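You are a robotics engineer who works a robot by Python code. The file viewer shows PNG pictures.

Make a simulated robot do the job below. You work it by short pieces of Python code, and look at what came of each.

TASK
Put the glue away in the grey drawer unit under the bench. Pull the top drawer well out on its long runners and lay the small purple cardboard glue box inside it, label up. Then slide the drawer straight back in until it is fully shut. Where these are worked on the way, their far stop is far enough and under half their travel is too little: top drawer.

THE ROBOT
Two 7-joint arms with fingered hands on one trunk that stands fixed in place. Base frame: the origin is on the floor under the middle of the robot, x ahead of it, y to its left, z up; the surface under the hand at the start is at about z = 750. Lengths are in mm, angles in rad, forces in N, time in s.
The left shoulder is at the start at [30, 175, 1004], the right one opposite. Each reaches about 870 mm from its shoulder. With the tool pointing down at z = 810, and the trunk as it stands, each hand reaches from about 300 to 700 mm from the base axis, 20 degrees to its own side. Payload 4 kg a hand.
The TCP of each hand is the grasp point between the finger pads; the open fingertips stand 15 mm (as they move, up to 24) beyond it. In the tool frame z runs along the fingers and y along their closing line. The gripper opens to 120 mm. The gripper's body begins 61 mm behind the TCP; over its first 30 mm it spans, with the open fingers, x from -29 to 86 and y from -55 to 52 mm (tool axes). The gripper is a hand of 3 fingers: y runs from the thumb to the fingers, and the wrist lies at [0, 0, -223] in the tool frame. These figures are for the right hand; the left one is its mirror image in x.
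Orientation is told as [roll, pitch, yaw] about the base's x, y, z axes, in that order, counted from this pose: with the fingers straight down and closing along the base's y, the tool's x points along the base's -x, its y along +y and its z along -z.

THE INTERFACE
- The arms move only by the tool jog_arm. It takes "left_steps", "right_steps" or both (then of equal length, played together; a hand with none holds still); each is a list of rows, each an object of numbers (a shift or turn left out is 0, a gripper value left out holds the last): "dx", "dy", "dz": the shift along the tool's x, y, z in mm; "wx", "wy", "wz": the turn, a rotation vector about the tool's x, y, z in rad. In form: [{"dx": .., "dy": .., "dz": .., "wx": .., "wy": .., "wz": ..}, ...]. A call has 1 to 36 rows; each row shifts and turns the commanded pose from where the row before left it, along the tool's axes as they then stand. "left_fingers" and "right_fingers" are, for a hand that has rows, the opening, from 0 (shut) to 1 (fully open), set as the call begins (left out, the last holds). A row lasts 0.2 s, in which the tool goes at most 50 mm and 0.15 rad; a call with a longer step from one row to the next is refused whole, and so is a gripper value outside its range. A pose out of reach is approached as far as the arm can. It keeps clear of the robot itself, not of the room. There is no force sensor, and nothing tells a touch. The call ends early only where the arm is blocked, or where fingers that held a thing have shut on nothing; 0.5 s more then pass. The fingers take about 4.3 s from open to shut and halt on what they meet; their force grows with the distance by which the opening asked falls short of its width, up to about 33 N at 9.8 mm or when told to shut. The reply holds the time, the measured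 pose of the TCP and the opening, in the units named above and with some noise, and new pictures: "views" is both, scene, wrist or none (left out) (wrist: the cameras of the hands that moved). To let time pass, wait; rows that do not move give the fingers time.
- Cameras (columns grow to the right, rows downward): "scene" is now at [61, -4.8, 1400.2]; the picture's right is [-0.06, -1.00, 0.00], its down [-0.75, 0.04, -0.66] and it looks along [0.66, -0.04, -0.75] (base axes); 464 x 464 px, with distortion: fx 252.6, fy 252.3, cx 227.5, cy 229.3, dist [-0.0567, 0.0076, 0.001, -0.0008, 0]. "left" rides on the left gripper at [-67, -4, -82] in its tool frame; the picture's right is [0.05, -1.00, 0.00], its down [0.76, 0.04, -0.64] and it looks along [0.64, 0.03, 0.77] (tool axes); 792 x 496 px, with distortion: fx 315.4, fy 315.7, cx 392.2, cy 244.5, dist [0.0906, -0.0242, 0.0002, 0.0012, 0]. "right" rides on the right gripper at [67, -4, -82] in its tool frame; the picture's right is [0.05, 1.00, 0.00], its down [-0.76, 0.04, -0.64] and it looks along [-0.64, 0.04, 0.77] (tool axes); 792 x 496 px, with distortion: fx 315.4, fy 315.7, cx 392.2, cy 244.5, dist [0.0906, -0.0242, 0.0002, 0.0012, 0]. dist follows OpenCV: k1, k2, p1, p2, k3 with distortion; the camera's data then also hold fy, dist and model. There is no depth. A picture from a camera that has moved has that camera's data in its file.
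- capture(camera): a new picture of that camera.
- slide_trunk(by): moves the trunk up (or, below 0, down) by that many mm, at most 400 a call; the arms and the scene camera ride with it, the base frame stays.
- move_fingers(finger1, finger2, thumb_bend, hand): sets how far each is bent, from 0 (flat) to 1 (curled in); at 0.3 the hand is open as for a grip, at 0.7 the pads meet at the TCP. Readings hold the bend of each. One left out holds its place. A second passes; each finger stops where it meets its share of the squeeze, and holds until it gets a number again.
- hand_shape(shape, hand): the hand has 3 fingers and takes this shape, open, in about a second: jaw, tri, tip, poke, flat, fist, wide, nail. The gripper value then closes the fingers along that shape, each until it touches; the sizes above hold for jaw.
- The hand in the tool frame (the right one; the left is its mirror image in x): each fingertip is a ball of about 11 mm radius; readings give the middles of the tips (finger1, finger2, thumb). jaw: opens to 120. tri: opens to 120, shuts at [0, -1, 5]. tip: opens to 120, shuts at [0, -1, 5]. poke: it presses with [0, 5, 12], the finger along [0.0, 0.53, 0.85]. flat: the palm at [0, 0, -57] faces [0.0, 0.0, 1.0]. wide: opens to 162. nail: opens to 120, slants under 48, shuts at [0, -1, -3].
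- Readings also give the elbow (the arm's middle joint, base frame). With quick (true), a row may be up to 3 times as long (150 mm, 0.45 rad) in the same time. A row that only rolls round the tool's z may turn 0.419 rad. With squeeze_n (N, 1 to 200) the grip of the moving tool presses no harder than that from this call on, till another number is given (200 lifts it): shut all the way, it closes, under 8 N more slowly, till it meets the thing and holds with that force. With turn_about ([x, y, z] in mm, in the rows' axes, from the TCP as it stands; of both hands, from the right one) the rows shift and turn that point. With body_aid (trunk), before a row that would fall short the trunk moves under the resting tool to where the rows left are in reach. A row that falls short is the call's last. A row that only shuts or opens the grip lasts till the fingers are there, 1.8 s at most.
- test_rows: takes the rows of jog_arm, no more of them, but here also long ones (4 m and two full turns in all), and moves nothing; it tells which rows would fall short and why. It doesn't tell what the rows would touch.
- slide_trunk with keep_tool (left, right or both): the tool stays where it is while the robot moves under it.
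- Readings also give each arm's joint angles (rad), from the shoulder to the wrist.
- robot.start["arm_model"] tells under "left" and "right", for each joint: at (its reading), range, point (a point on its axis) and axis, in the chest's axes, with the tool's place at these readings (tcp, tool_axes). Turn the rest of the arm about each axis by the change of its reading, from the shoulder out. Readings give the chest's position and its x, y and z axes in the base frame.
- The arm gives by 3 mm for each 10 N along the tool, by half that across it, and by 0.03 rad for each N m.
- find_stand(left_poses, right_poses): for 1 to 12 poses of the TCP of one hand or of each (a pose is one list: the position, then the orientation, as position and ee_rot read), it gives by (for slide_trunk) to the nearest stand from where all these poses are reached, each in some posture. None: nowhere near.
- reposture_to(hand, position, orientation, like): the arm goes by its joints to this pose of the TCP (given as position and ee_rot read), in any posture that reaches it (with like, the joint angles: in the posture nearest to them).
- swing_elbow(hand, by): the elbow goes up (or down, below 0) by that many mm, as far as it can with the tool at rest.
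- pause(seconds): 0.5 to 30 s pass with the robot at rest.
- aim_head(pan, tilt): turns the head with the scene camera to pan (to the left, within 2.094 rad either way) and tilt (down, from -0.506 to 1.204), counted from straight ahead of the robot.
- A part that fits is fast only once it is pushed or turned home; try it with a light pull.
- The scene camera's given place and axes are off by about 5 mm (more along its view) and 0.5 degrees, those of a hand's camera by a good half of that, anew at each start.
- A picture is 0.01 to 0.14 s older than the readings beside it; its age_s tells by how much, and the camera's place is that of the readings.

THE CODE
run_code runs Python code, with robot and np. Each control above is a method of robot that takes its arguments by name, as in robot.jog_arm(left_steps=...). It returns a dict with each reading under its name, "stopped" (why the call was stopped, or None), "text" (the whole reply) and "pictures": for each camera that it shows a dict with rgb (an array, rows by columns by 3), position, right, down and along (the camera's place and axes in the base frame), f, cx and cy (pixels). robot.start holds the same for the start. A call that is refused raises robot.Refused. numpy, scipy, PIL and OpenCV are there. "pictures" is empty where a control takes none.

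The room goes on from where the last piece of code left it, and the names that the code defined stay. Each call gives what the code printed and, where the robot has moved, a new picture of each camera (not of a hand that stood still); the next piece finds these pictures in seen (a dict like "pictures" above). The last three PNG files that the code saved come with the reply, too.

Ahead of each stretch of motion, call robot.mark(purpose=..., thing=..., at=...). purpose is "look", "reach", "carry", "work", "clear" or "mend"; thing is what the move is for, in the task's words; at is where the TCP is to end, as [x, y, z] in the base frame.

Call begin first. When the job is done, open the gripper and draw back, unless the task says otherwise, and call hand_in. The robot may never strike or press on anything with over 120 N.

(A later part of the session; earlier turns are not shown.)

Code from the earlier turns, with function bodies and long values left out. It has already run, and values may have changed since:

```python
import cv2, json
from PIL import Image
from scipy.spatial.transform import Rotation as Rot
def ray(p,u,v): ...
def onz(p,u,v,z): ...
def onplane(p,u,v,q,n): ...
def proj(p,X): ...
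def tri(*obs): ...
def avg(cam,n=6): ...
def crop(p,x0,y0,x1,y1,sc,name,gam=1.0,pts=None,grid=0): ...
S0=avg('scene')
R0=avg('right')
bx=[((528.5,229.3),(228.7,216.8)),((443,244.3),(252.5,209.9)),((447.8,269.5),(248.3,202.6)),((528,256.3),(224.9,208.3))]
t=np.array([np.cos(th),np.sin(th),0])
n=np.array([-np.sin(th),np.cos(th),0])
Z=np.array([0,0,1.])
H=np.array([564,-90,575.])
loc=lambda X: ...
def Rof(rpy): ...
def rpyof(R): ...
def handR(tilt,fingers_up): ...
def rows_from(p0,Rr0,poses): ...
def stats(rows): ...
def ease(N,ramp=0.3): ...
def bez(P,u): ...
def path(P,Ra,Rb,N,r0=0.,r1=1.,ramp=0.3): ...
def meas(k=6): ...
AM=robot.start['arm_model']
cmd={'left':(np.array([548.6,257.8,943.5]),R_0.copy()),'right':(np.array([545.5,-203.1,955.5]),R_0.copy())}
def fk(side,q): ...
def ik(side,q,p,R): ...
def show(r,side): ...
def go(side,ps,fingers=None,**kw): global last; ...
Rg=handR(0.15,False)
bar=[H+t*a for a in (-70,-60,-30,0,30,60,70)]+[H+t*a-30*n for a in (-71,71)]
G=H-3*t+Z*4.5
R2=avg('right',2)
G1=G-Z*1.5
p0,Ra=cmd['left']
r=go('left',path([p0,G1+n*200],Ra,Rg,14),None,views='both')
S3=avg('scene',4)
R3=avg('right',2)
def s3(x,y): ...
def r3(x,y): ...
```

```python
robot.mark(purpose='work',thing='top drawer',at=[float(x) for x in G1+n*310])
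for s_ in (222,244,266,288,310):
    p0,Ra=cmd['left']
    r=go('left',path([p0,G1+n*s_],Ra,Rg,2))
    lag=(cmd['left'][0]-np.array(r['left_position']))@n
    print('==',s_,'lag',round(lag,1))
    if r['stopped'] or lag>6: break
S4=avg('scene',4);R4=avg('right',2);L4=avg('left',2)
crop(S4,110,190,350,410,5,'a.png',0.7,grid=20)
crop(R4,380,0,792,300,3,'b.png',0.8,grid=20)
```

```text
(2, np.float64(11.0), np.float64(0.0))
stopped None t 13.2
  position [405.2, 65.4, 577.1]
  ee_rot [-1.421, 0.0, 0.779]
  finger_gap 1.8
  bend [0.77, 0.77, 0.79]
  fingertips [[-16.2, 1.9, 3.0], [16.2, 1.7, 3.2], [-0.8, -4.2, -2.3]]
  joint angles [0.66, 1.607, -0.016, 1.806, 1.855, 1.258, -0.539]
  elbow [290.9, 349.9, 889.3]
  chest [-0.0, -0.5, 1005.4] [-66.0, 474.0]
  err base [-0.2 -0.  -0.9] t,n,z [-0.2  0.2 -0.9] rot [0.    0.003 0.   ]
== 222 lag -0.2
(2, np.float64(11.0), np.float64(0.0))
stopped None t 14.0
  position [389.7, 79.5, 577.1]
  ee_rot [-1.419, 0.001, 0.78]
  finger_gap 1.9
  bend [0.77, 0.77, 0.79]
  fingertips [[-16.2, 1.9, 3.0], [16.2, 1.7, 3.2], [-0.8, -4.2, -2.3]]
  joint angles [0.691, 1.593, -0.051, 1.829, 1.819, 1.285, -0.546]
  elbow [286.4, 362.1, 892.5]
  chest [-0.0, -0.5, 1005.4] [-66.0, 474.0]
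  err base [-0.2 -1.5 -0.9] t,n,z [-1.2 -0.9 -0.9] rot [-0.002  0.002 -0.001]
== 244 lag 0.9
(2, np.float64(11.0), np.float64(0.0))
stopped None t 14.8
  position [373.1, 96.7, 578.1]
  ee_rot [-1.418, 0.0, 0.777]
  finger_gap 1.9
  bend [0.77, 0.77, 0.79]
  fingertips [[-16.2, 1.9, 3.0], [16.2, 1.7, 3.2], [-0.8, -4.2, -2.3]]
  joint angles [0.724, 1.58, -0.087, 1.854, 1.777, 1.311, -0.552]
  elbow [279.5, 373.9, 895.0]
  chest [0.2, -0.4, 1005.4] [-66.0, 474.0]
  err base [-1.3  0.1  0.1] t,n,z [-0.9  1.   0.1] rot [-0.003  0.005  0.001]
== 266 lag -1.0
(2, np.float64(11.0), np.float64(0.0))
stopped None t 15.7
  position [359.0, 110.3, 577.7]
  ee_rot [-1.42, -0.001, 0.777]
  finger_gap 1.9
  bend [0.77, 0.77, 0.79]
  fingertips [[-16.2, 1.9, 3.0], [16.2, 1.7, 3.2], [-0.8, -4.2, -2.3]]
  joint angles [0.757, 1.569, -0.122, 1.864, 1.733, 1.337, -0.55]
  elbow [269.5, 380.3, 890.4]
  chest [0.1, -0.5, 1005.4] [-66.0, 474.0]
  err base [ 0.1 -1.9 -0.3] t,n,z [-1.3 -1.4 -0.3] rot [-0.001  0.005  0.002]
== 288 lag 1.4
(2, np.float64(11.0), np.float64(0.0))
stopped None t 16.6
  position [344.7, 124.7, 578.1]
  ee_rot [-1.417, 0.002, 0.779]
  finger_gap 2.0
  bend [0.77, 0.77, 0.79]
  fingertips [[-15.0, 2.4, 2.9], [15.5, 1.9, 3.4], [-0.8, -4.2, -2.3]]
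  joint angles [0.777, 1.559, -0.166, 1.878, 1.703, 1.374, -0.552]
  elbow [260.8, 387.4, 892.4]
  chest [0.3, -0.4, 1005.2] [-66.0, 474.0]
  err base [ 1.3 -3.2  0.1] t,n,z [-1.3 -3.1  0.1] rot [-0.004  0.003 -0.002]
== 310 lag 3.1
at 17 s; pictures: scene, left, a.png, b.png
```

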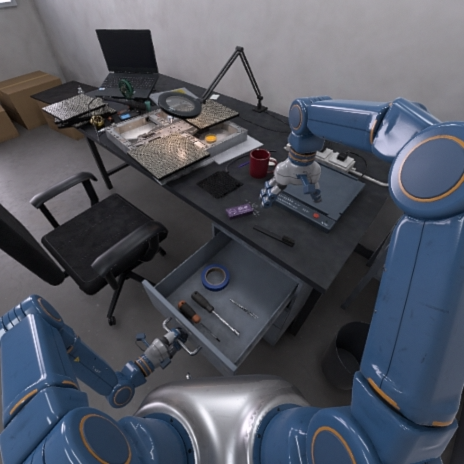

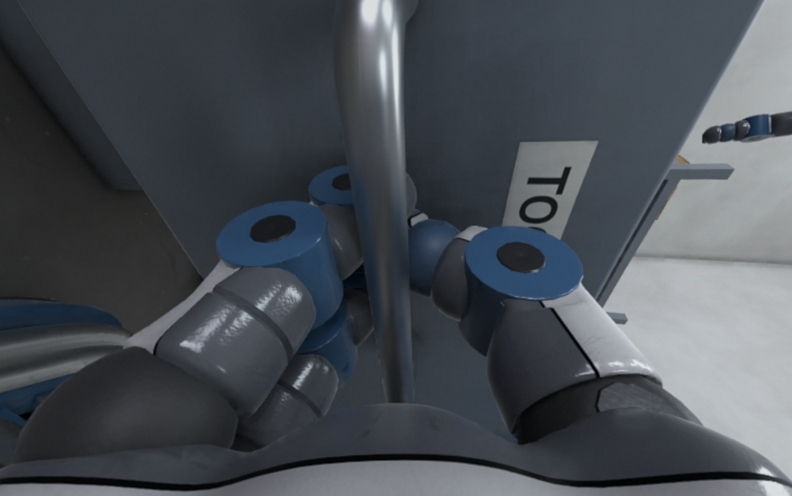

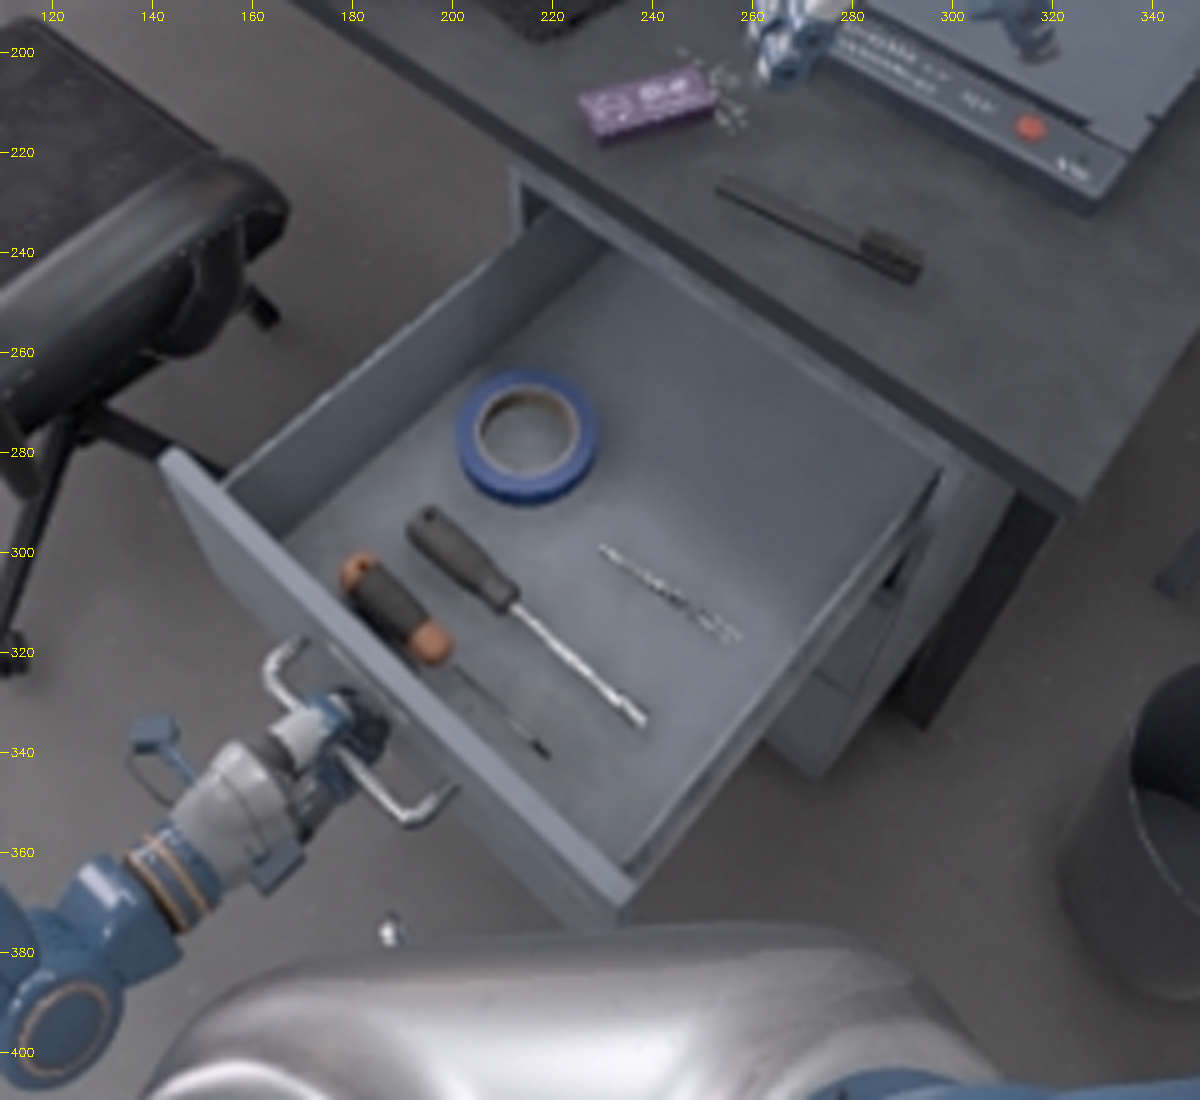

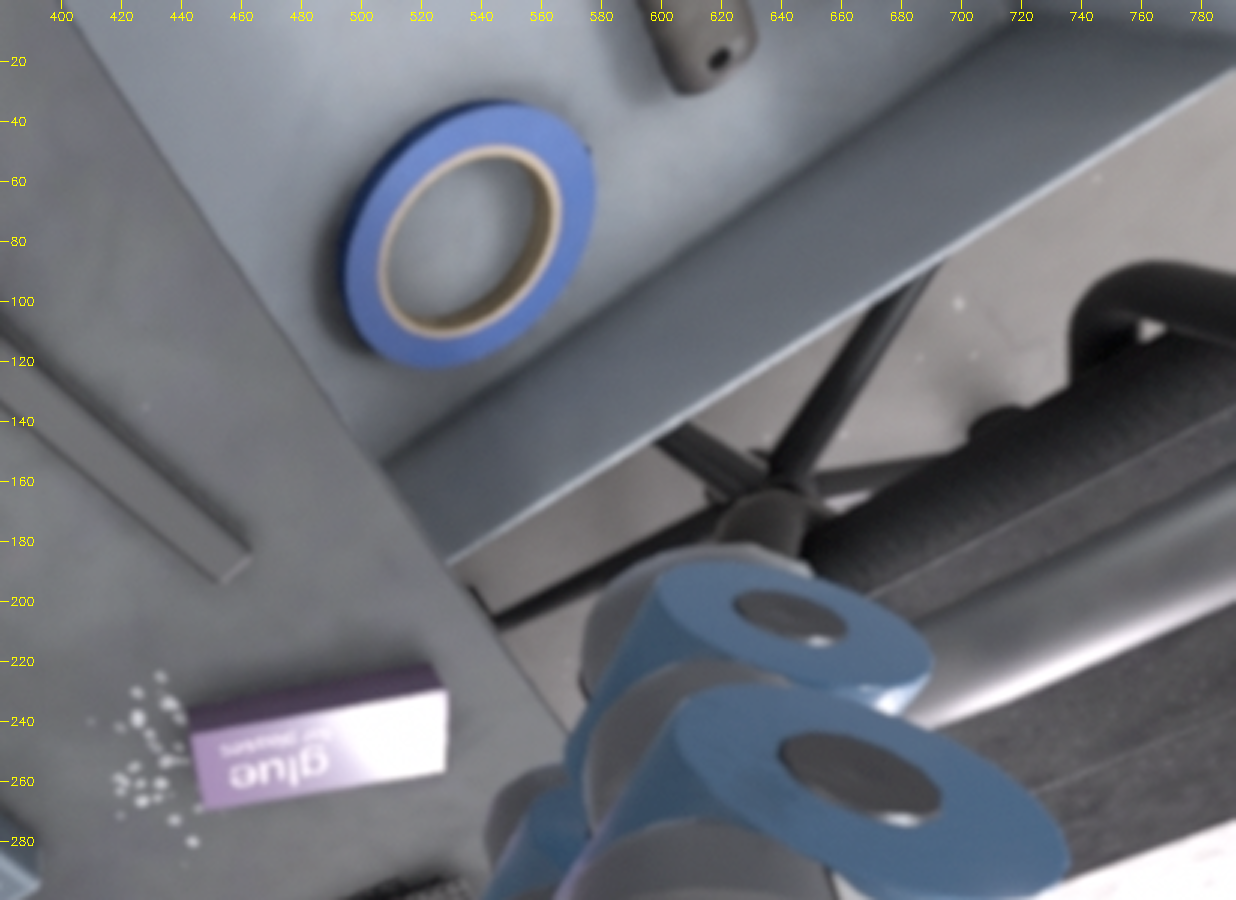

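```python
def s4(x,y): return (110+(x+.5)/5-.5,190+(y+.5)/5-.5)
print('sd1 hole',loc(tri((S4,*s4(429,516)),(R4,*r3(719,58)))[0]))
print('tape c',loc(tri((S4,*s4(527,431)),(R4,*r3(470,240)))[0]))
for nm,a in [('drill a',(601,547)),('drill b',(741,638)),('sd1 tip',(646,722)),('sd1 neck',(513,604)),('sd2 tip',(549,756)),('visible back',(780,355))]:
    print(nm,loc(onz(S4,*s4(*a),493)))
print('near corner',onz(S4,*s4(617,910),655),loc(onz(S4,*s4(617,910),655)))
def W(a,b,z): return H+a*t+b*n+Z*(z-H[2])
def ortho(p,z,a0,a1,b0,b1,sc,name,gam=0.7,polys=()):
    A,B=np.meshgrid(np.arange(a1,a0,-1/sc),np.arange(b0,b1,1/sc))
    X=H[None]+A.reshape(-1,1)*t+B.reshape(-1,1)*n;X[:,2]=z
    uv=proj(p,X).reshape(*A.shape,2).astype(np.float32)
    im=cv2.remap((255*(p['rgb']/255.)**gam).astype(np.uint8),uv[...,0],uv[...,1],cv2.INTER_CUBIC)
    for a in range(int(np.ceil(a0/50))*50,a1,50): x=int((a1-a)*sc);cv2.line(im,(x,0),(x,10),(255,255,0));cv2.putText(im,str(a),(x-10,22),0,0.4,(255,255,0))
    for b in range(int(np.ceil(b0/50))*50,b1,50): y=int((b-b0)*sc);cv2.line(im,(0,y),(10,y),(255,255,0));cv2.putText(im,str(b),(12,y+4),0,0.4,(255,255,0))
    for P in polys: cv2.polylines(im,[np.array([[(a1-a)*sc,(b-b0)*sc] for a,b in P],np.int32)],True,(0,255,0),1)
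    Image.fromarray(im).save(name)
ortho(S4,492,-250,250,-200,320,2,'a.png')
ortho(R4,747,-150,300,-330,0,2.5,'b.png')
for r_,sn in bx: X,e=tri((R4,*r_),(S4,*sn));print(X,loc(X),e)
print('brush end',tri((R0,453,193.5),(S0,254,224)), 'mat corner',tri((R0,435,325),(S0,243,184)))
```

```text
sd1 hole [ 93.3 161.3 519.3]
tape c [ 90.5  55.7 514.7]
drill a [-12.5  83.2 493. ]
drill b [-137.4   68.9  493. ]
sd1 tip [-124.6  162.   493. ]
sd1 neck [  6.1 161.6 493. ]
sd2 tip [-89.5 224.7 493. ]
visible back [  -9.9 -153.   493. ]
near corner [209.873 -28.566 655.   ] [-208.   293.1  655. ]
[679.449 -45.939 759.709] [113.  -50.1 759.7] [0.3, 0.3]
[ 705.916 -134.007  761.134] [  69.7 -131.2  761.1] [1.0, 1.0]
[ 742.962 -122.732  763.401] [ 103.9 -149.3  763.4] [0.8, 0.8]
[716.994 -34.914 763.485] [147.4 -68.7 763.5] [1.4, 1.4]
brush end (array([ 647.597, -132.56 ,  750.046]), [0.6, 0.6]) mat corner (array([ 880.956, -117.696,  743.128]), [1.2, 1.2])
at 17 s; pictures: a.png, b.png
```

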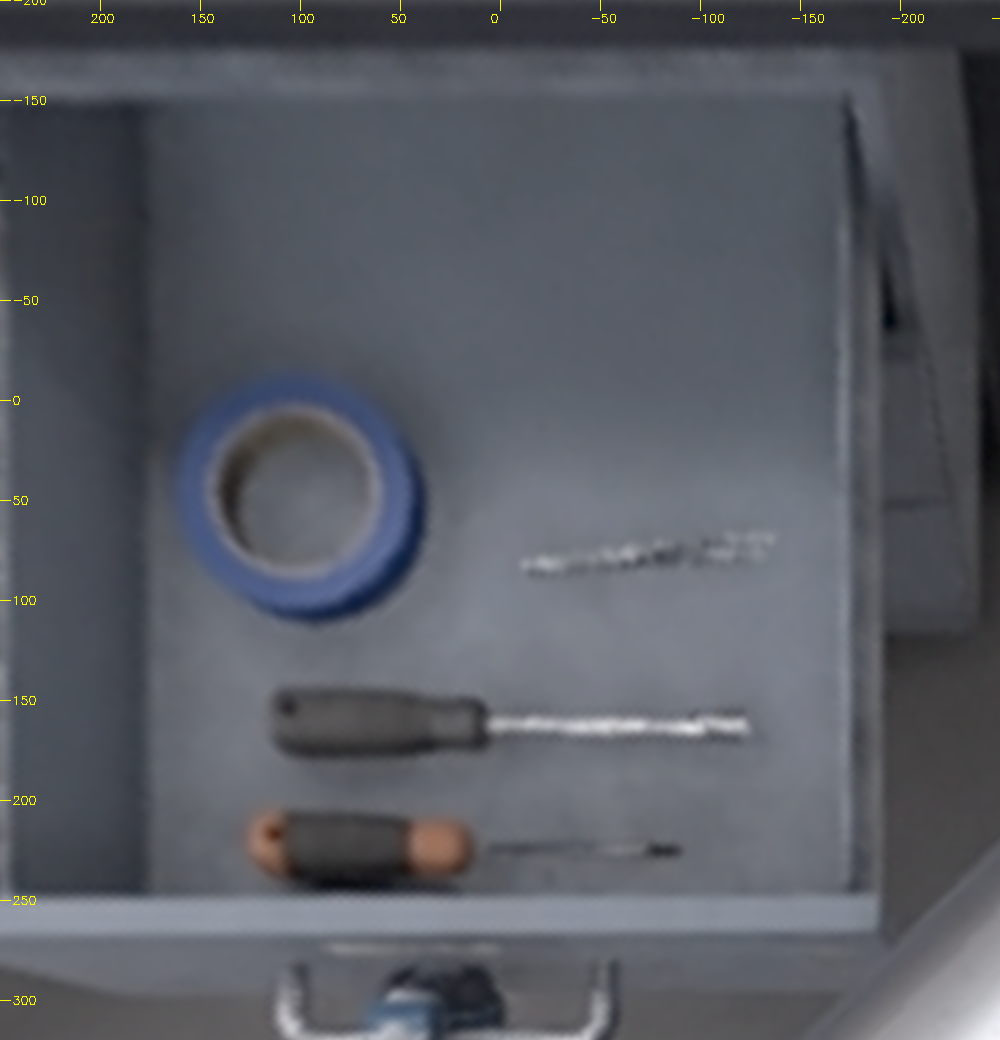

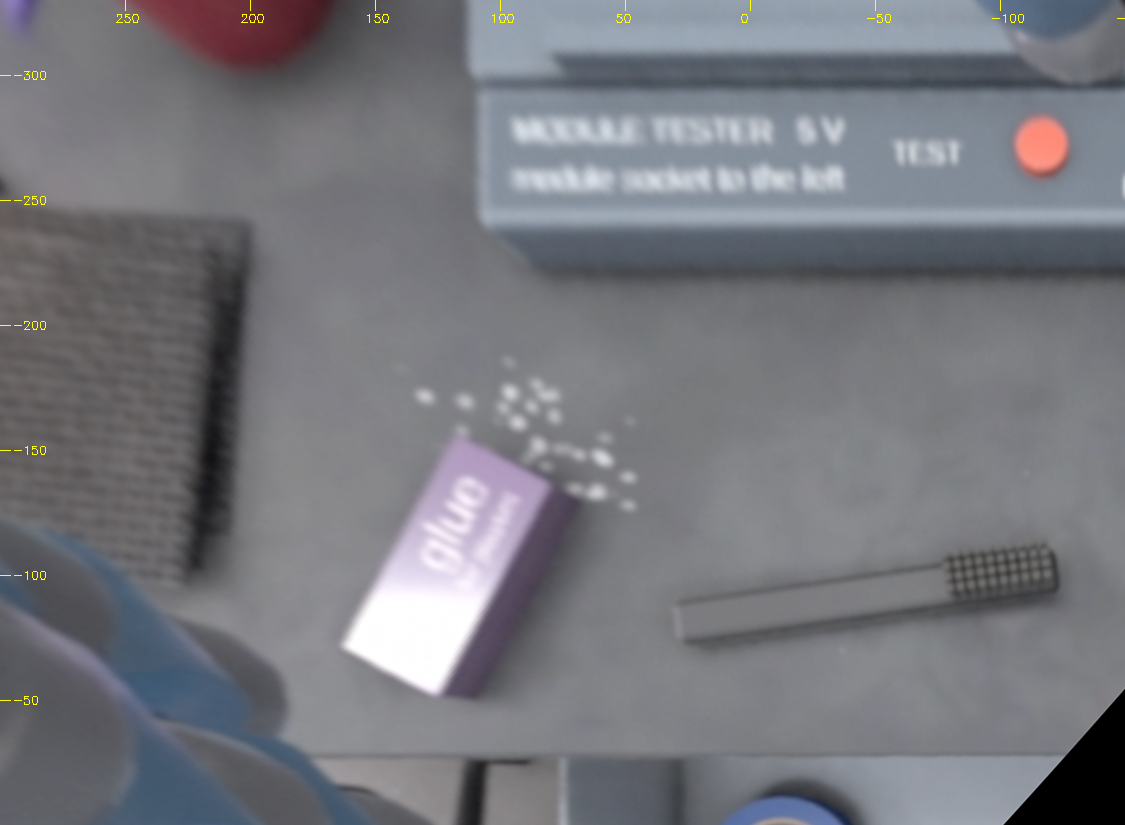

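```python
def boxR(az,a,b):
    xd=np.array([np.cos(az),np.sin(az),0]);R=np.stack([xd,np.cross(-Z,xd),-Z],1)
    return R@Rot.from_rotvec([0,-a,0]).as_matrix()@Rot.from_rotvec([-b,0,0]).as_matrix()
tipsT=np.array([[15,56,4.7],[-15,56,4.7],[0,-57,3.0]])
B=np.array([709.,-86,750])
for a in (0.19,0.21,0.23,0.25,0.28):
    Rb=boxR(np.radians(197),a,0.04)
    tw=tipsT@Rb.T; mid=(tw[:2].mean(0)+tw[2])/2
    Tg=B-mid;Tg[2]=750+11-tw[:,2].min()
    preb=Tg-Rb[:,2]*60
    p0,Ra=cmd['right']
    ps=path([p0,preb-Rb[:,2]*80,preb],Ra,Rb,10)+path([preb,Tg],Rb,Rb,4)
    tr=robot.test_rows(right_steps=rows_from(p0,Ra,ps))
    print(a,Rb[:,2],Tg,(tw[:,2]+Tg[2]-750),'wrist dist',np.linalg.norm(Tg-223*Rb[:,2]-[30,-175.5,1005]).round(),tr['text'][:400])
```

```text
0.19 [ 0.169  0.093 -0.981] [708.201 -85.883 766.246] [11.    16.666 11.063] wrist dist 645.0 every row is in reach
right fingertips at the last pose, as now bent (base frame): [[673.0, -23.0, 761.0], [702.0, -15.0, 767.0], [730.0, -155.0, 760.0]]
0.21 [ 0.187  0.099 -0.977] [708.128 -85.905 766.53 ] [11.    17.254 11.369] wrist dist 640.0 every row is in reach
right fingertips at the last pose, as now bent (base frame): [[673.0, -23.0, 761.0], [702.0, -14.0, 767.0], [730.0, -154.0, 761.0]]
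0.23 [ 0.206  0.105 -0.973] [708.056 -85.927 766.812] [11.    17.839 11.674] wrist dist 636.0 every row is in reach
right fingertips at the last pose, as now bent (base frame): [[673.0, -23.0, 761.0], [701.0, -15.0, 768.0], [730.0, -154.0, 761.0]]
0.25 [ 0.225  0.111 -0.968] [707.984 -85.949 767.092] [11.    18.422 11.979] wrist dist 632.0 every row is in reach
right fingertips at the last pose, as now bent (base frame): [[673.0, -23.0, 761.0], [701.0, -15.0, 769.0], [730.0, -154.0, 761.0]]
0.28 [ 0.252  0.119 -0.96 ] [707.877 -85.982 767.506] [11.    19.291 12.435] wrist dist 625.0 every row is in reach
right fingertips at the last pose, as now bent (base frame): [[674.0, -23.0, 761.0], [701.0, -15.0, 769.0], [730.0, -154.0, 762.0]]
at 17 s; pictures: scene
```

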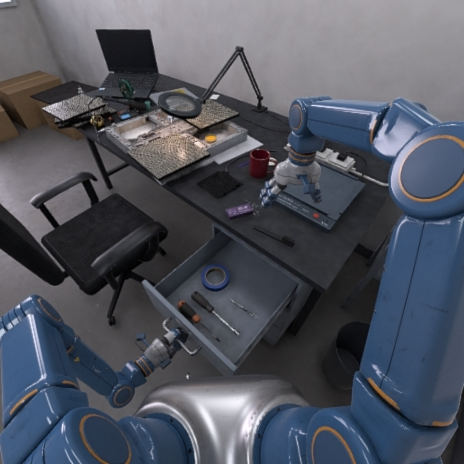

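```python
a_,b_=0.23,0.042
def graspT(B,R):
    tw=tipsT@R.T; mid=(tw[:2].mean(0)+tw[2])/2
    T=np.array(B,float)-mid;T[2]=B[2]+11-tw[:,2].min();return T
Rb=boxR(np.radians(197),a_,b_);Tg=graspT(B,Rb);preb=Tg-Rb[:,2]*60
Rp=boxR(np.radians(134.8),a_,b_);Tp=graspT(W(-62,32,492),Rp)
p0,Ra=cmd['right']
ps=path([p0,preb-Rb[:,2]*80,preb],Ra,Rb,11,0,0.9)
up=W(-55,100,790)
full=ps+[(Tg,Rb)]+path([Tg,Tg+Z*110-np.array([20,0,0]),up+Z*80,up],Rb,Rp,14,0.15,0.95)+path([up,Tp],Rp,Rp,9)
tr=robot.test_rows(right_steps=rows_from(p0,Ra,full));print(tr['text'])
q=AM['right']['at']
for i,(p,R) in enumerate(full):
    q,e,pts=ik('right',q,p,R)
    if i%3==1 or i==11: print(i,loc(p),q.round(2),round(e,3),loc(pts[3]),loc(pts[5]))
if 'every row is in reach' in tr['text']:
    robot.mark(purpose='reach',thing='glue box',at=[float(x) for x in Tg])
    r=go('right',ps)
    R5=avg('right',4);S5=avg('scene',2)
    crop(R5,200,40,620,330,3,'a.png',0.9,grid=20)
```

```text
every row is in reach
right fingertips at the last pose, as now bent (base frame): [[536.0, -51.0, 503.0], [557.0, -71.0, 510.0], [446.0, -162.0, 503.0]]
1 [-69.8 -70.2 947.9] [-0.04  0.66  0.06  1.3  -0.41  1.22 -1.37] 0.0 [-325.5  101.9 1235.7] [ -75.3  -67.8 1170.4]
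4 [  3.5 -80.1 916.8] [-0.06  0.85  0.1   1.09 -0.42  1.17 -1.45] 0.0 [-278.3   90.8 1193.2] [ -20.3  -70.7 1137.9]
7 [ 68.7 -89.9 868.4] [-0.07  1.07  0.14  0.85 -0.44  1.11 -1.57] 0.0 [-234.2   85.2 1134.5] [  25.6  -75.6 1086.4]
10 [ 91.8 -94.5 825.1] [-0.06  1.2   0.15  0.73 -0.45  1.07 -1.62] 0.0 [-214.7   84.2 1094.3] [  42.6  -79.2 1041.6]
11 [105.1 -98.6 766.7] [-0.05  1.38  0.15  0.54 -0.45  1.07 -1.66] 0.0 [-195.2   88.9 1037.7] [ 55.8 -83.3 983.2]
13 [100.8 -93.9 786.4] [-0.05  1.3   0.14  0.65 -0.45  1.04 -1.63] 0.0 [-203.2   85.8 1063.9] [  51.6  -78.6 1003. ]
16 [ 62.5 -47.3 836.5] [-0.15  0.97  0.03  1.19 -0.47  0.85 -1.23] 0.0 [-240.8  102.1 1169.2] [  18.   -21.3 1053. ]
19 [  9.1  19.3 849.6] [-0.38  0.76 -0.17  1.63 -0.49  0.68 -0.68] 0.0 [-262.2  153.7 1238.1] [ -23.    59.7 1066.1]
22 [-41.8  83.3 826.6] [-0.65  0.72 -0.39  1.93 -0.5   0.54 -0.16] 0.0 [-258.5  208.5 1265.4] [ -57.2  132.5 1043.2]
25 [-55. 100. 790.] [-0.71  0.81 -0.45  1.99 -0.48  0.44  0.01] 0.0 [-234.9  224.5 1253.8] [ -64.4  150.7 1006.5]
28 [-56.9  80.6 708.8] [-0.62  1.02 -0.47  1.93 -0.5   0.26  0.03] 0.0 [-187.7  209.9 1198.8] [-66.3 131.4 925.4]
31 [-59.7  52.2 589.9] [-0.48  1.34 -0.48  1.73 -0.5   0.1   0.05] 0.0 [-144.2  185.5 1094.9] [-69.1 103.  806.4]
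34 [-61.7  32.9 508.7] [-0.36  1.55 -0.48  1.5  -0.51  0.08  0.04] 0.0 [-139.3  167.1 1015.1] [-71.1  83.6 725.2]
(11, np.float64(27.4), np.float64(0.049))
stopped None t 19.9
  position [694.0, -92.6, 826.4]
  ee_rot [0.043, -0.236, 0.294]
  finger_gap 119.9
  bend [0.3, 0.3, 0.3]
  fingertips [[15.7, 69.4, 4.7], [-14.2, 69.4, 4.7], [0.4, -71.4, 2.8]]
  joint angles [-0.059, 1.185, 0.145, 0.757, -0.45, 1.052, -1.609]
  elbow [347.2, -184.6, 1097.4]
  chest [0.2, -0.4, 1005.2] [-66.0, 474.0]
  err base [-1.7 -0.3  1.3] t,n,z [-1.4  1.   1.3] rot [-0.    -0.006  0.002]
at 20 s; pictures: scene, right, a.png
```

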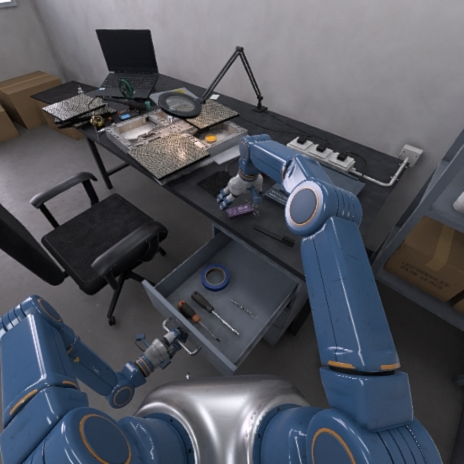

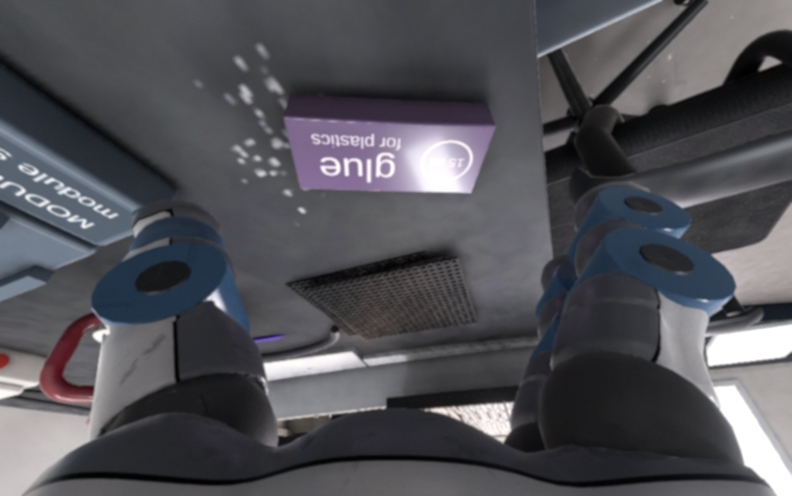

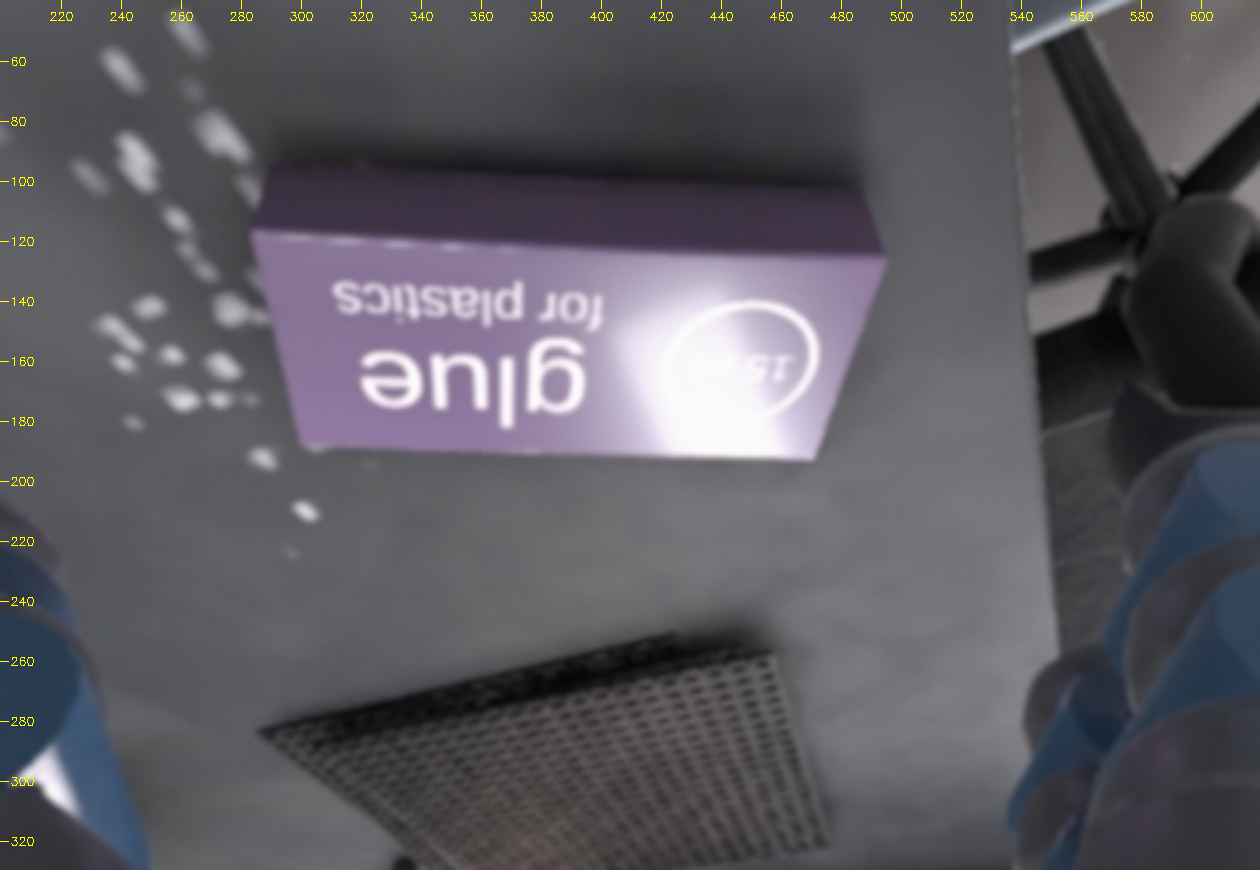

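```python
top5=[(495,125.3),(283.3,116.3),(300,188),(471,192.7)]
for (r_,sn),u in zip(bx,top5):
    X,e=tri((R0,*r_),(R5,*u));print(X,e,tri((S0,*sn),(R5,*u)),onz(R5,*u,765))
for a,b in [((522.5,220),(486,102.5)),((441.5,235.5),(290,94.5)),((443.5,279.8),(301.5,209.7)),((437.5,272.6),(287,192.5)),((426.8,266.5),(260.3,172.7)),((433,260.5),(274,161.3)),((425,230.2),(240,62.5))]:
    print('low',tri((R0,*a),(R5,*b)),onz(R5,*b,750))
for z in (762,764,766):
    C=np.array([onz(R5,*u,z) for u in top5]);d=(C[0]-C[1]+C[3]-C[2])/2;w=(C[2]-C[1]+C[3]-C[0])/2
    C0=np.array([onz(R0,*u[0],z) for u in bx]);d0=(C0[0]-C0[1]+C0[3]-C0[2])/2
    print(z,C.mean(0),np.linalg.norm(d),np.linalg.norm(d0),np.linalg.norm(w),np.degrees(np.arctan2(d[1],d[0])),np.degrees(np.arctan2(w[1],w[0])))
print(R5['position'],np.array(r['right_position'])+Rof(r['right_ee_rot'])@[67,-4,-82], fk('right',r['right_joint angles'])[0])
```

```text
[671.485 -53.685 774.496] [0.8, 0.8] (array([677.551, -45.48 , 761.767]), [0.4, 0.4]) [676.356 -47.09  765.   ]
[ 705.431 -135.169  761.85 ] [0.7, 0.7] (array([ 702.481, -133.66 ,  765.435]), [1.0, 1.0]) [ 702.414 -134.607  765.   ]
[ 745.431 -123.209  761.478] [0.5, 0.5] (array([ 746.522, -123.105,  760.491]), [0.6, 0.6]) [ 741.237 -123.211  765.   ]
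[698.061 -49.838 786.106] [0.2, 0.2] (array([715.804, -34.574, 765.345]), [0.8, 0.8]) [715.034 -34.929 765.   ]
low (array([671.892, -54.034, 757.379]), [1.0, 1.0]) [675.145 -49.117 750.   ]
low (array([ 704.392, -134.944,  746.594]), [1.1, 1.1]) [ 701.143 -134.169  750.   ]
low (array([ 783.799, -119.966,  742.411]), [0.2, 0.2]) [ 774.92  -120.115  750.   ]
low (array([ 768.962, -130.375,  744.133]), [0.2, 0.2]) [ 762.484 -130.06   750.   ]
low (array([ 757.348, -145.908,  745.141]), [0.6, 0.6]) [ 751.844 -145.064  750.   ]
low (array([ 746.793, -139.301,  744.73 ]), [0.6, 0.6]) [ 741.236 -138.6    750.   ]
low (array([ 697.755, -155.209,  746.642]), [1.0, 1.0]) [ 694.835 -153.975  750.   ]
762 [710.992 -84.068 762.   ] 93.90023614603712 91.88870081602009 41.472560320767734 106.55592221977406 16.907280720290647
764 [709.504 -84.662 764.   ] 92.43419030456892 91.22114759541695 40.82505742739116 106.555922219774 16.90728072029064
766 [708.016 -85.256 766.   ] 90.96814446310074 90.55359437481381 40.17755453401459 106.55592221977405 16.907280720290654
[ 615.7 -122.1  890.1] [ 615.537 -124.215  890.221] [693.935 -91.929 827.286]
at 20 s; pictures: none, as the robot has not moved
```

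```python
B=np.array([709.3,-85.0,748.3])
Rb=boxR(np.radians(196.7),a_-0.004,b_);Tg=graspT(B,Rb)
robot.mark(purpose='reach',thing='glue box',at=[float(x) for x in Tg])
p0,Ra=cmd['right']
r=go('right',path([p0,Tg],Ra,Rb,6,ramp=0.45),0.9)
def tipsW(r,side): return np.array(r[side+'_position'])+np.array(r[side+'_fingertips'])@Rof(r[side+'_ee_rot']).T
print(tipsW(r,'right'))
R6=avg('right',3)
C=np.array([onz(R5,*u,765) for u in top5])
crop(R6,0,0,792,496,1.6,'a.png',0.9,pts=proj(R6,np.vstack([C,tipsW(r,'right')])),grid=50)
```

```text
(6, np.float64(15.0), np.float64(0.002))
stopped None t 21.7
  position [707.3, -85.0, 767.8]
  ee_rot [0.042, -0.225, 0.294]
  finger_gap 108.9
  bend [0.34, 0.34, 0.34]
  fingertips [[15.0, 63.6, 4.9], [-15.1, 64.2, 4.8], [-0.4, -65.9, 3.0]]
  joint angles [-0.054, 1.391, 0.145, 0.518, -0.45, 1.08, -1.655]
  elbow [363.6, -163.2, 1037.7]
  chest [0.1, -0.3, 1005.2] [-66.0, 474.0]
  err base [-1.1 -0.1  2.9] t,n,z [-0.8  0.7  2.9] rot [-0.001  0.001 -0.002]
[[ 675.307  -28.079  762.284]
 [ 703.19   -19.015  769.122]
 [ 727.947 -147.411  762.27 ]]
at 22 s; pictures: scene, right, a.png
```

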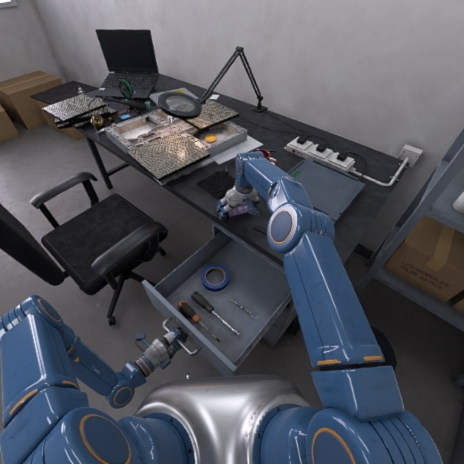

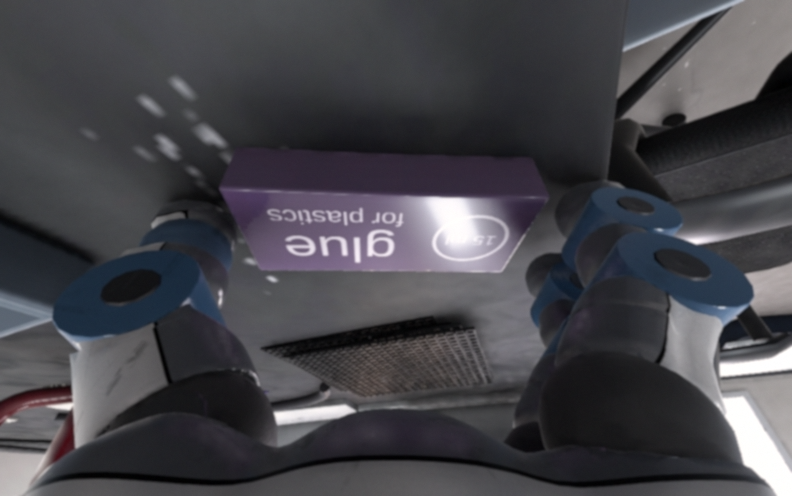

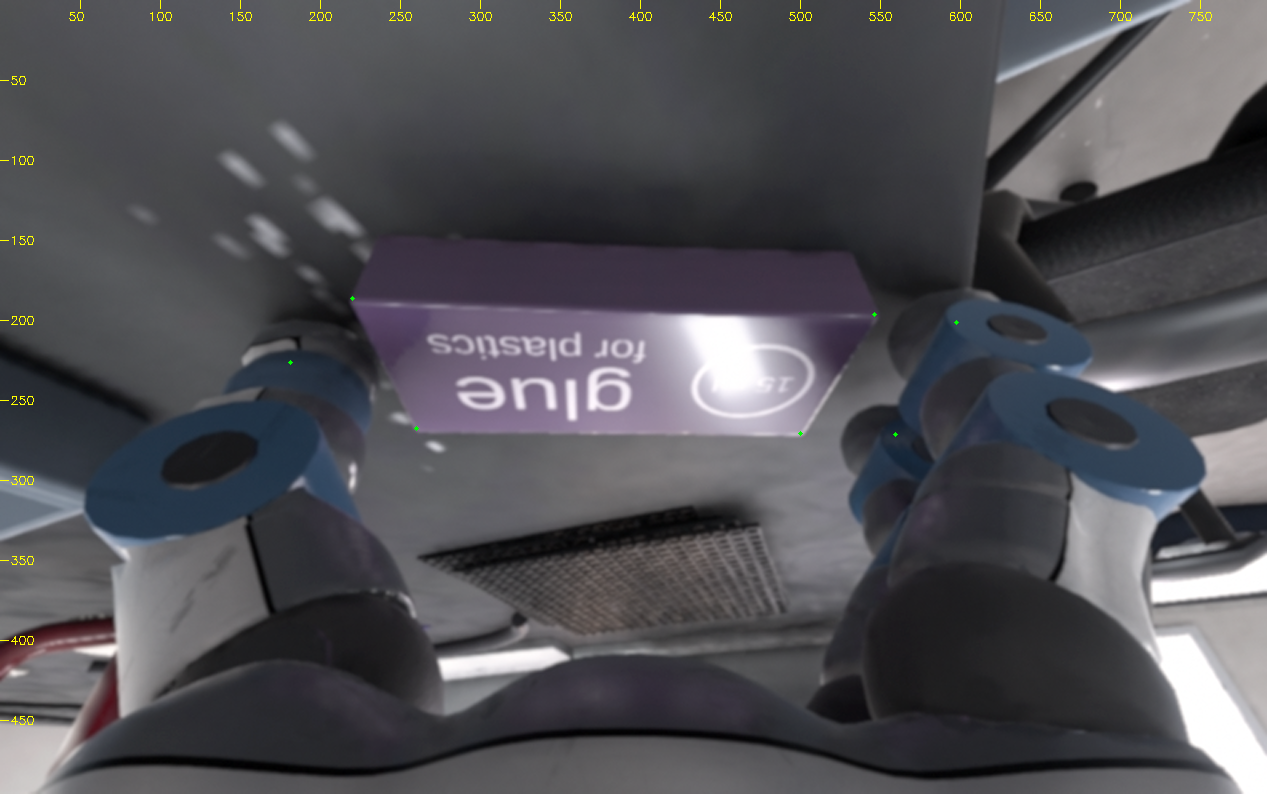

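```python
top6=[(546.5,196.5),(219.8,187.3),(260.5,269),(500.5,271.8)]
for a,b in zip(top5,top6): print(tri((R5,*a),(R6,*b)))
for a,b in [((486,102.5),(532.5,157)),((290,94.5),(235,148.5)),((301.5,209.7),(271.5,279)),((287,192.5),(251,261)),((240,62.5),(150,105))]: print('low',tri((R5,*a),(R6,*b)))
print(R6['position'],np.array(r['right_position'])+Rof(r['right_ee_rot'])@[67,-4,-82], fk('right',r['right_joint angles'])[0],Tg)
crop(R6,120,150,280,300,6,'a.png',0.7,grid=20)
crop(R6,490,150,660,320,6,'b.png',0.7,grid=20)
```

```text
(array([675.952, -47.594, 765.839]), [0.0, 0.0])
(array([ 701.783, -134.408,  766.017]), [0.1, 0.1])
(array([ 740.027, -123.001,  766.281]), [0.2, 0.2])
(array([713.947, -35.869, 766.359]), [0.0, 0.0])
low (array([673.561, -50.375, 752.658]), [0.5, 0.5])
low (array([ 700.295, -134.092,  751.337]), [0.0, 0.0])
low (array([ 774.484, -119.974,  750.427]), [0.2, 0.2])
low (array([ 764.115, -129.818,  748.58 ]), [0.3, 0.3])
low (array([ 695.301, -154.092,  749.297]), [0.1, 0.1])
[ 630.5 -113.6  831.3] [ 629.489 -116.332  832.551] [708.181 -83.76  768.031] [708.373 -84.925 764.946]
at 22 s; pictures: a.png, b.png
```

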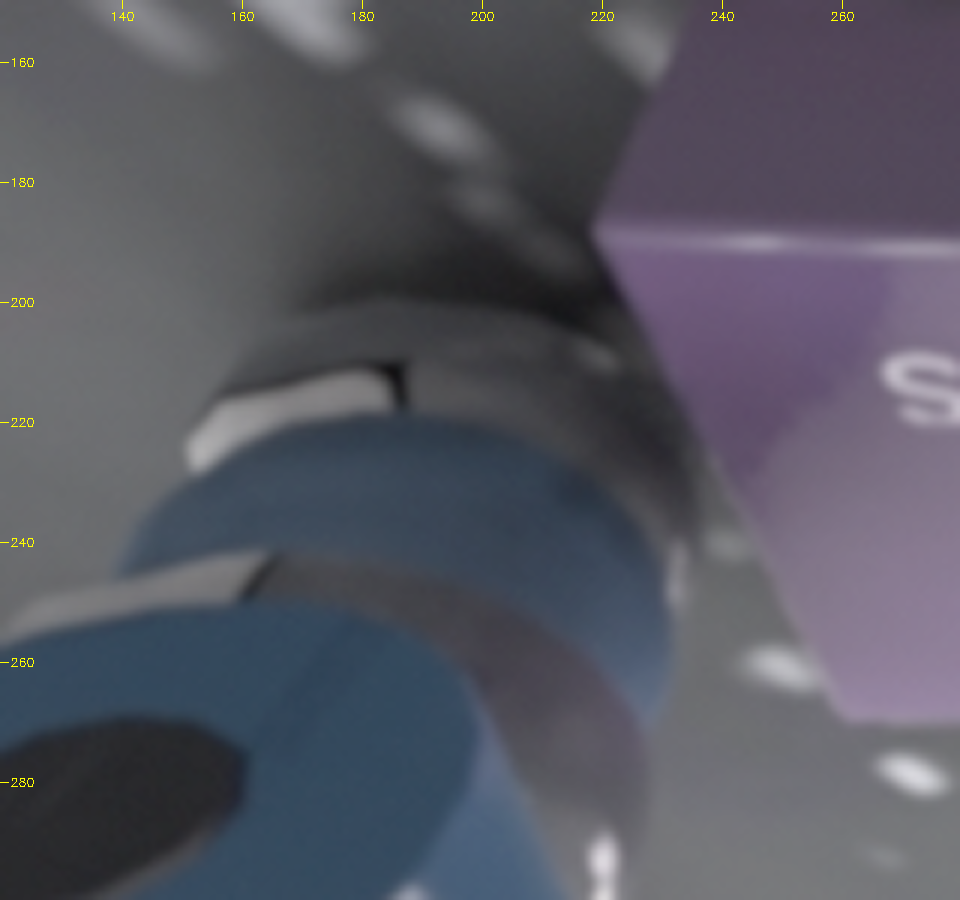

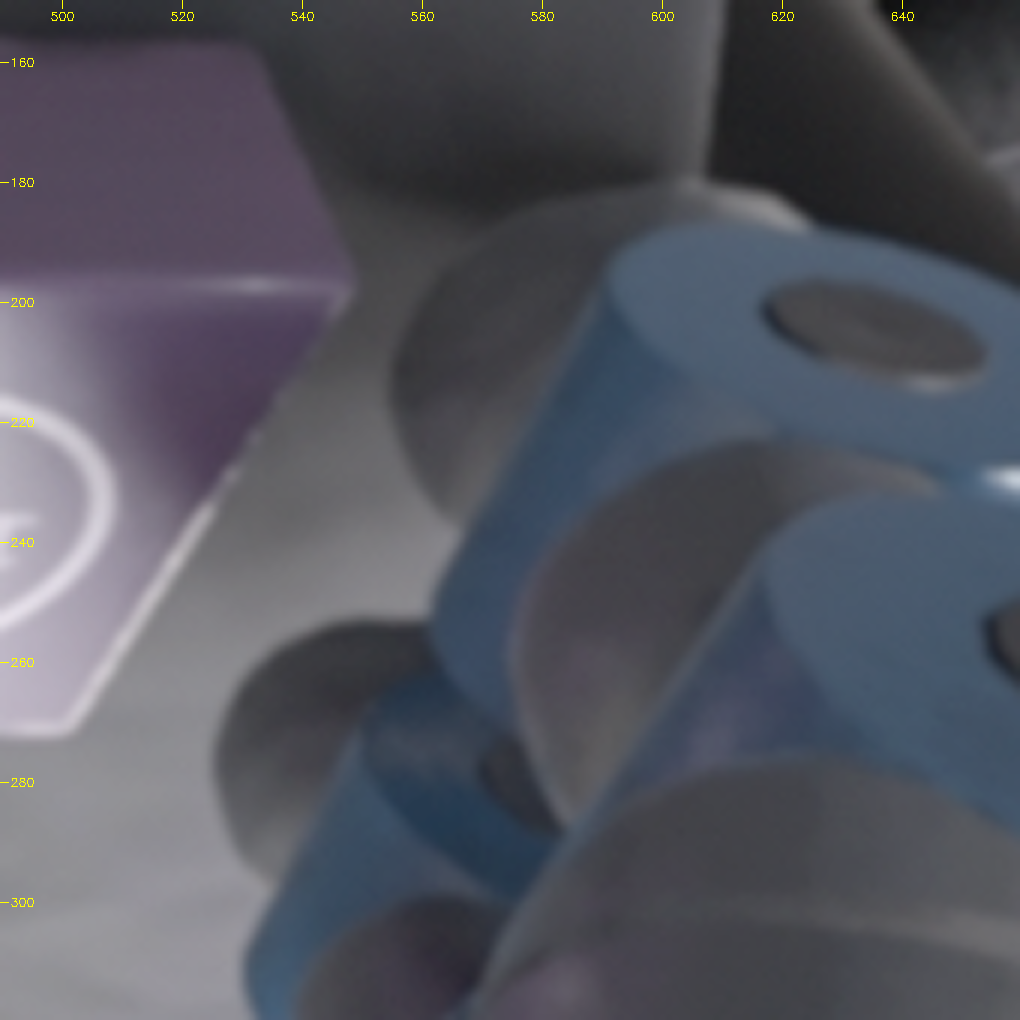

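```python
r=go('right',[cmd['right']],0.0,squeeze_n=9)
print(tipsW(r,'right'))
R7=avg('right',2)
crop(R7,0,0,792,496,1.6,'a.png',0.9,pts=proj(R7,np.vstack([C,tipsW(r,'right')])),grid=50)
```

```text
(1, np.float64(0.0), np.float64(0.0))
stopped None t 23.5
  position [709.2, -84.0, 770.6]
  ee_rot [0.039, -0.227, 0.293]
  finger_gap 85.3
  bend [0.42, 0.42, 0.41]
  fingertips [[14.9, 52.5, 5.1], [-15.7, 51.7, 5.2], [0.6, -55.5, 2.8]]
  joint angles [-0.054, 1.382, 0.143, 0.531, -0.452, 1.075, -1.651]
  elbow [364.2, -162.9, 1036.4]
  chest [-0.2, -0.3, 1005.2] [-66.0, 474.0]
  err base [0.8 0.9 5.7] t,n,z [1.2 0.1 5.7] rot [ 0.003 -0.001 -0.002]
[[ 680.749  -37.58   764.276]
 [ 709.551  -29.722  771.035]
 [ 725.696 -136.836  765.63 ]]
at 24 s; pictures: scene, right, a.png
```

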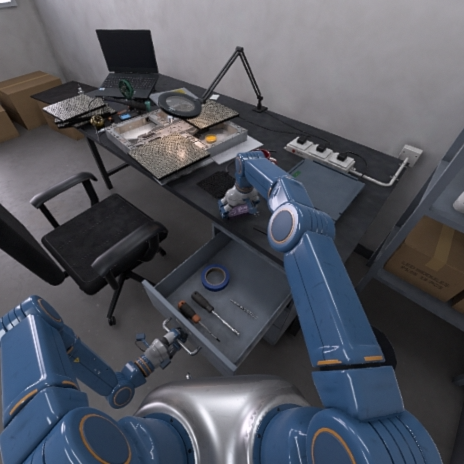

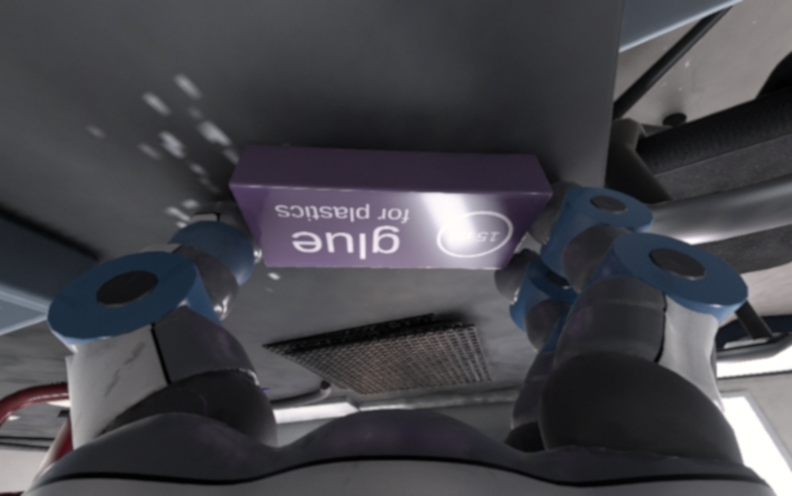

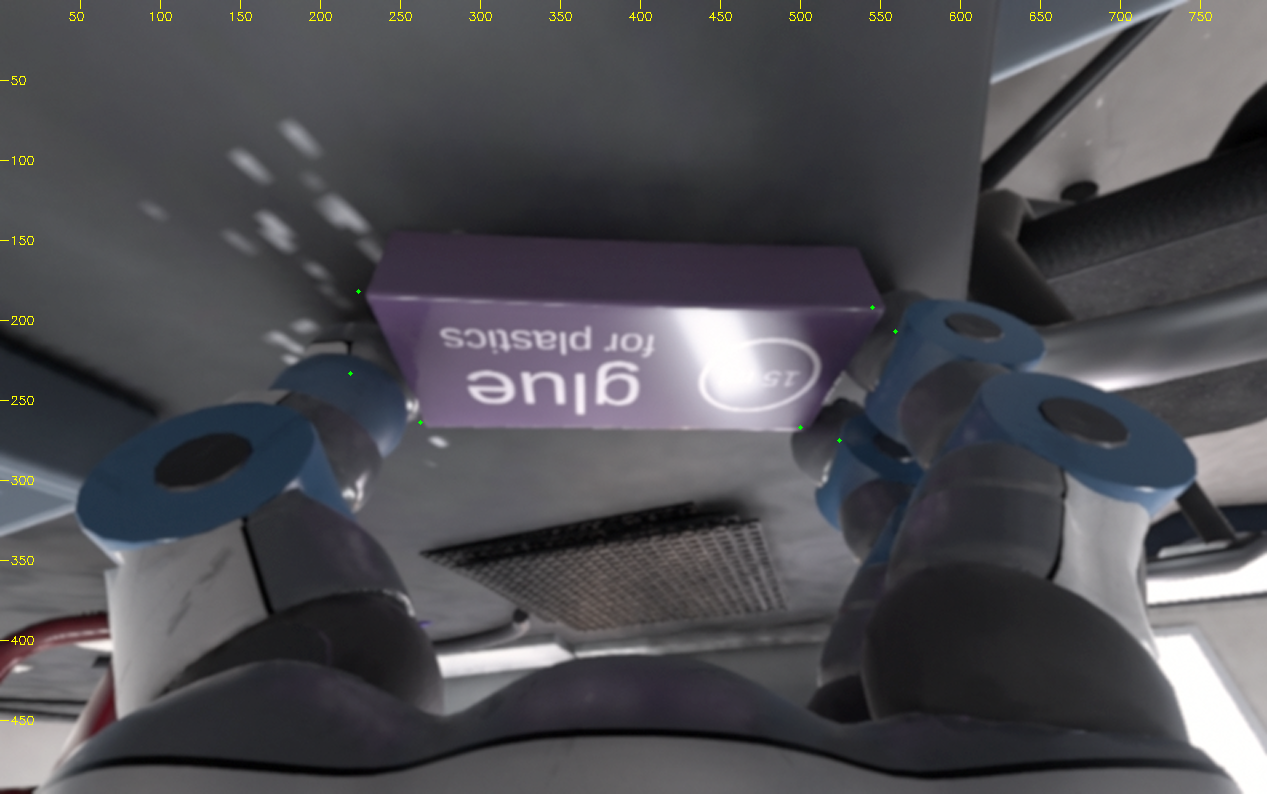

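```python
robot.mark(purpose='carry',thing='glue box',at=[float(x) for x in Tp])
p0,Ra=cmd['right']
lift=p0+Z*30+np.array([-4,-1,0])
r=go('right',path([p0,p0+Z*15,lift],Ra,Ra,5))
R8=avg('right',2)
im=np.vstack([R7['rgb'][120:330,160:640],R8['rgb'][120:330,160:640]])
Image.fromarray(cv2.resize(im,None,fx=2.5,fy=2.5,interpolation=cv2.INTER_CUBIC)).save('a.png')
```

```text
(5, np.float64(7.6), np.float64(0.0))
stopped None t 25.0
  position [703.3, -86.3, 796.7]
  ee_rot [0.041, -0.223, 0.293]
  finger_gap 80.9
  bend [0.42, 0.46, 0.42]
  fingertips [[14.9, 52.9, 5.3], [-16.3, 45.6, 5.3], [0.0, -52.3, 3.7]]
  joint angles [-0.061, 1.307, 0.143, 0.602, -0.449, 1.086, -1.637]
  elbow [359.2, -167.1, 1062.4]
  chest [0.3, -0.4, 1005.2] [-66.0, 474.0]
  err base [-1.1 -0.4  1.8] t,n,z [-1.   0.5  1.8] rot [ 0.001  0.003 -0.001]
at 25 s; pictures: scene, right, a.png
```

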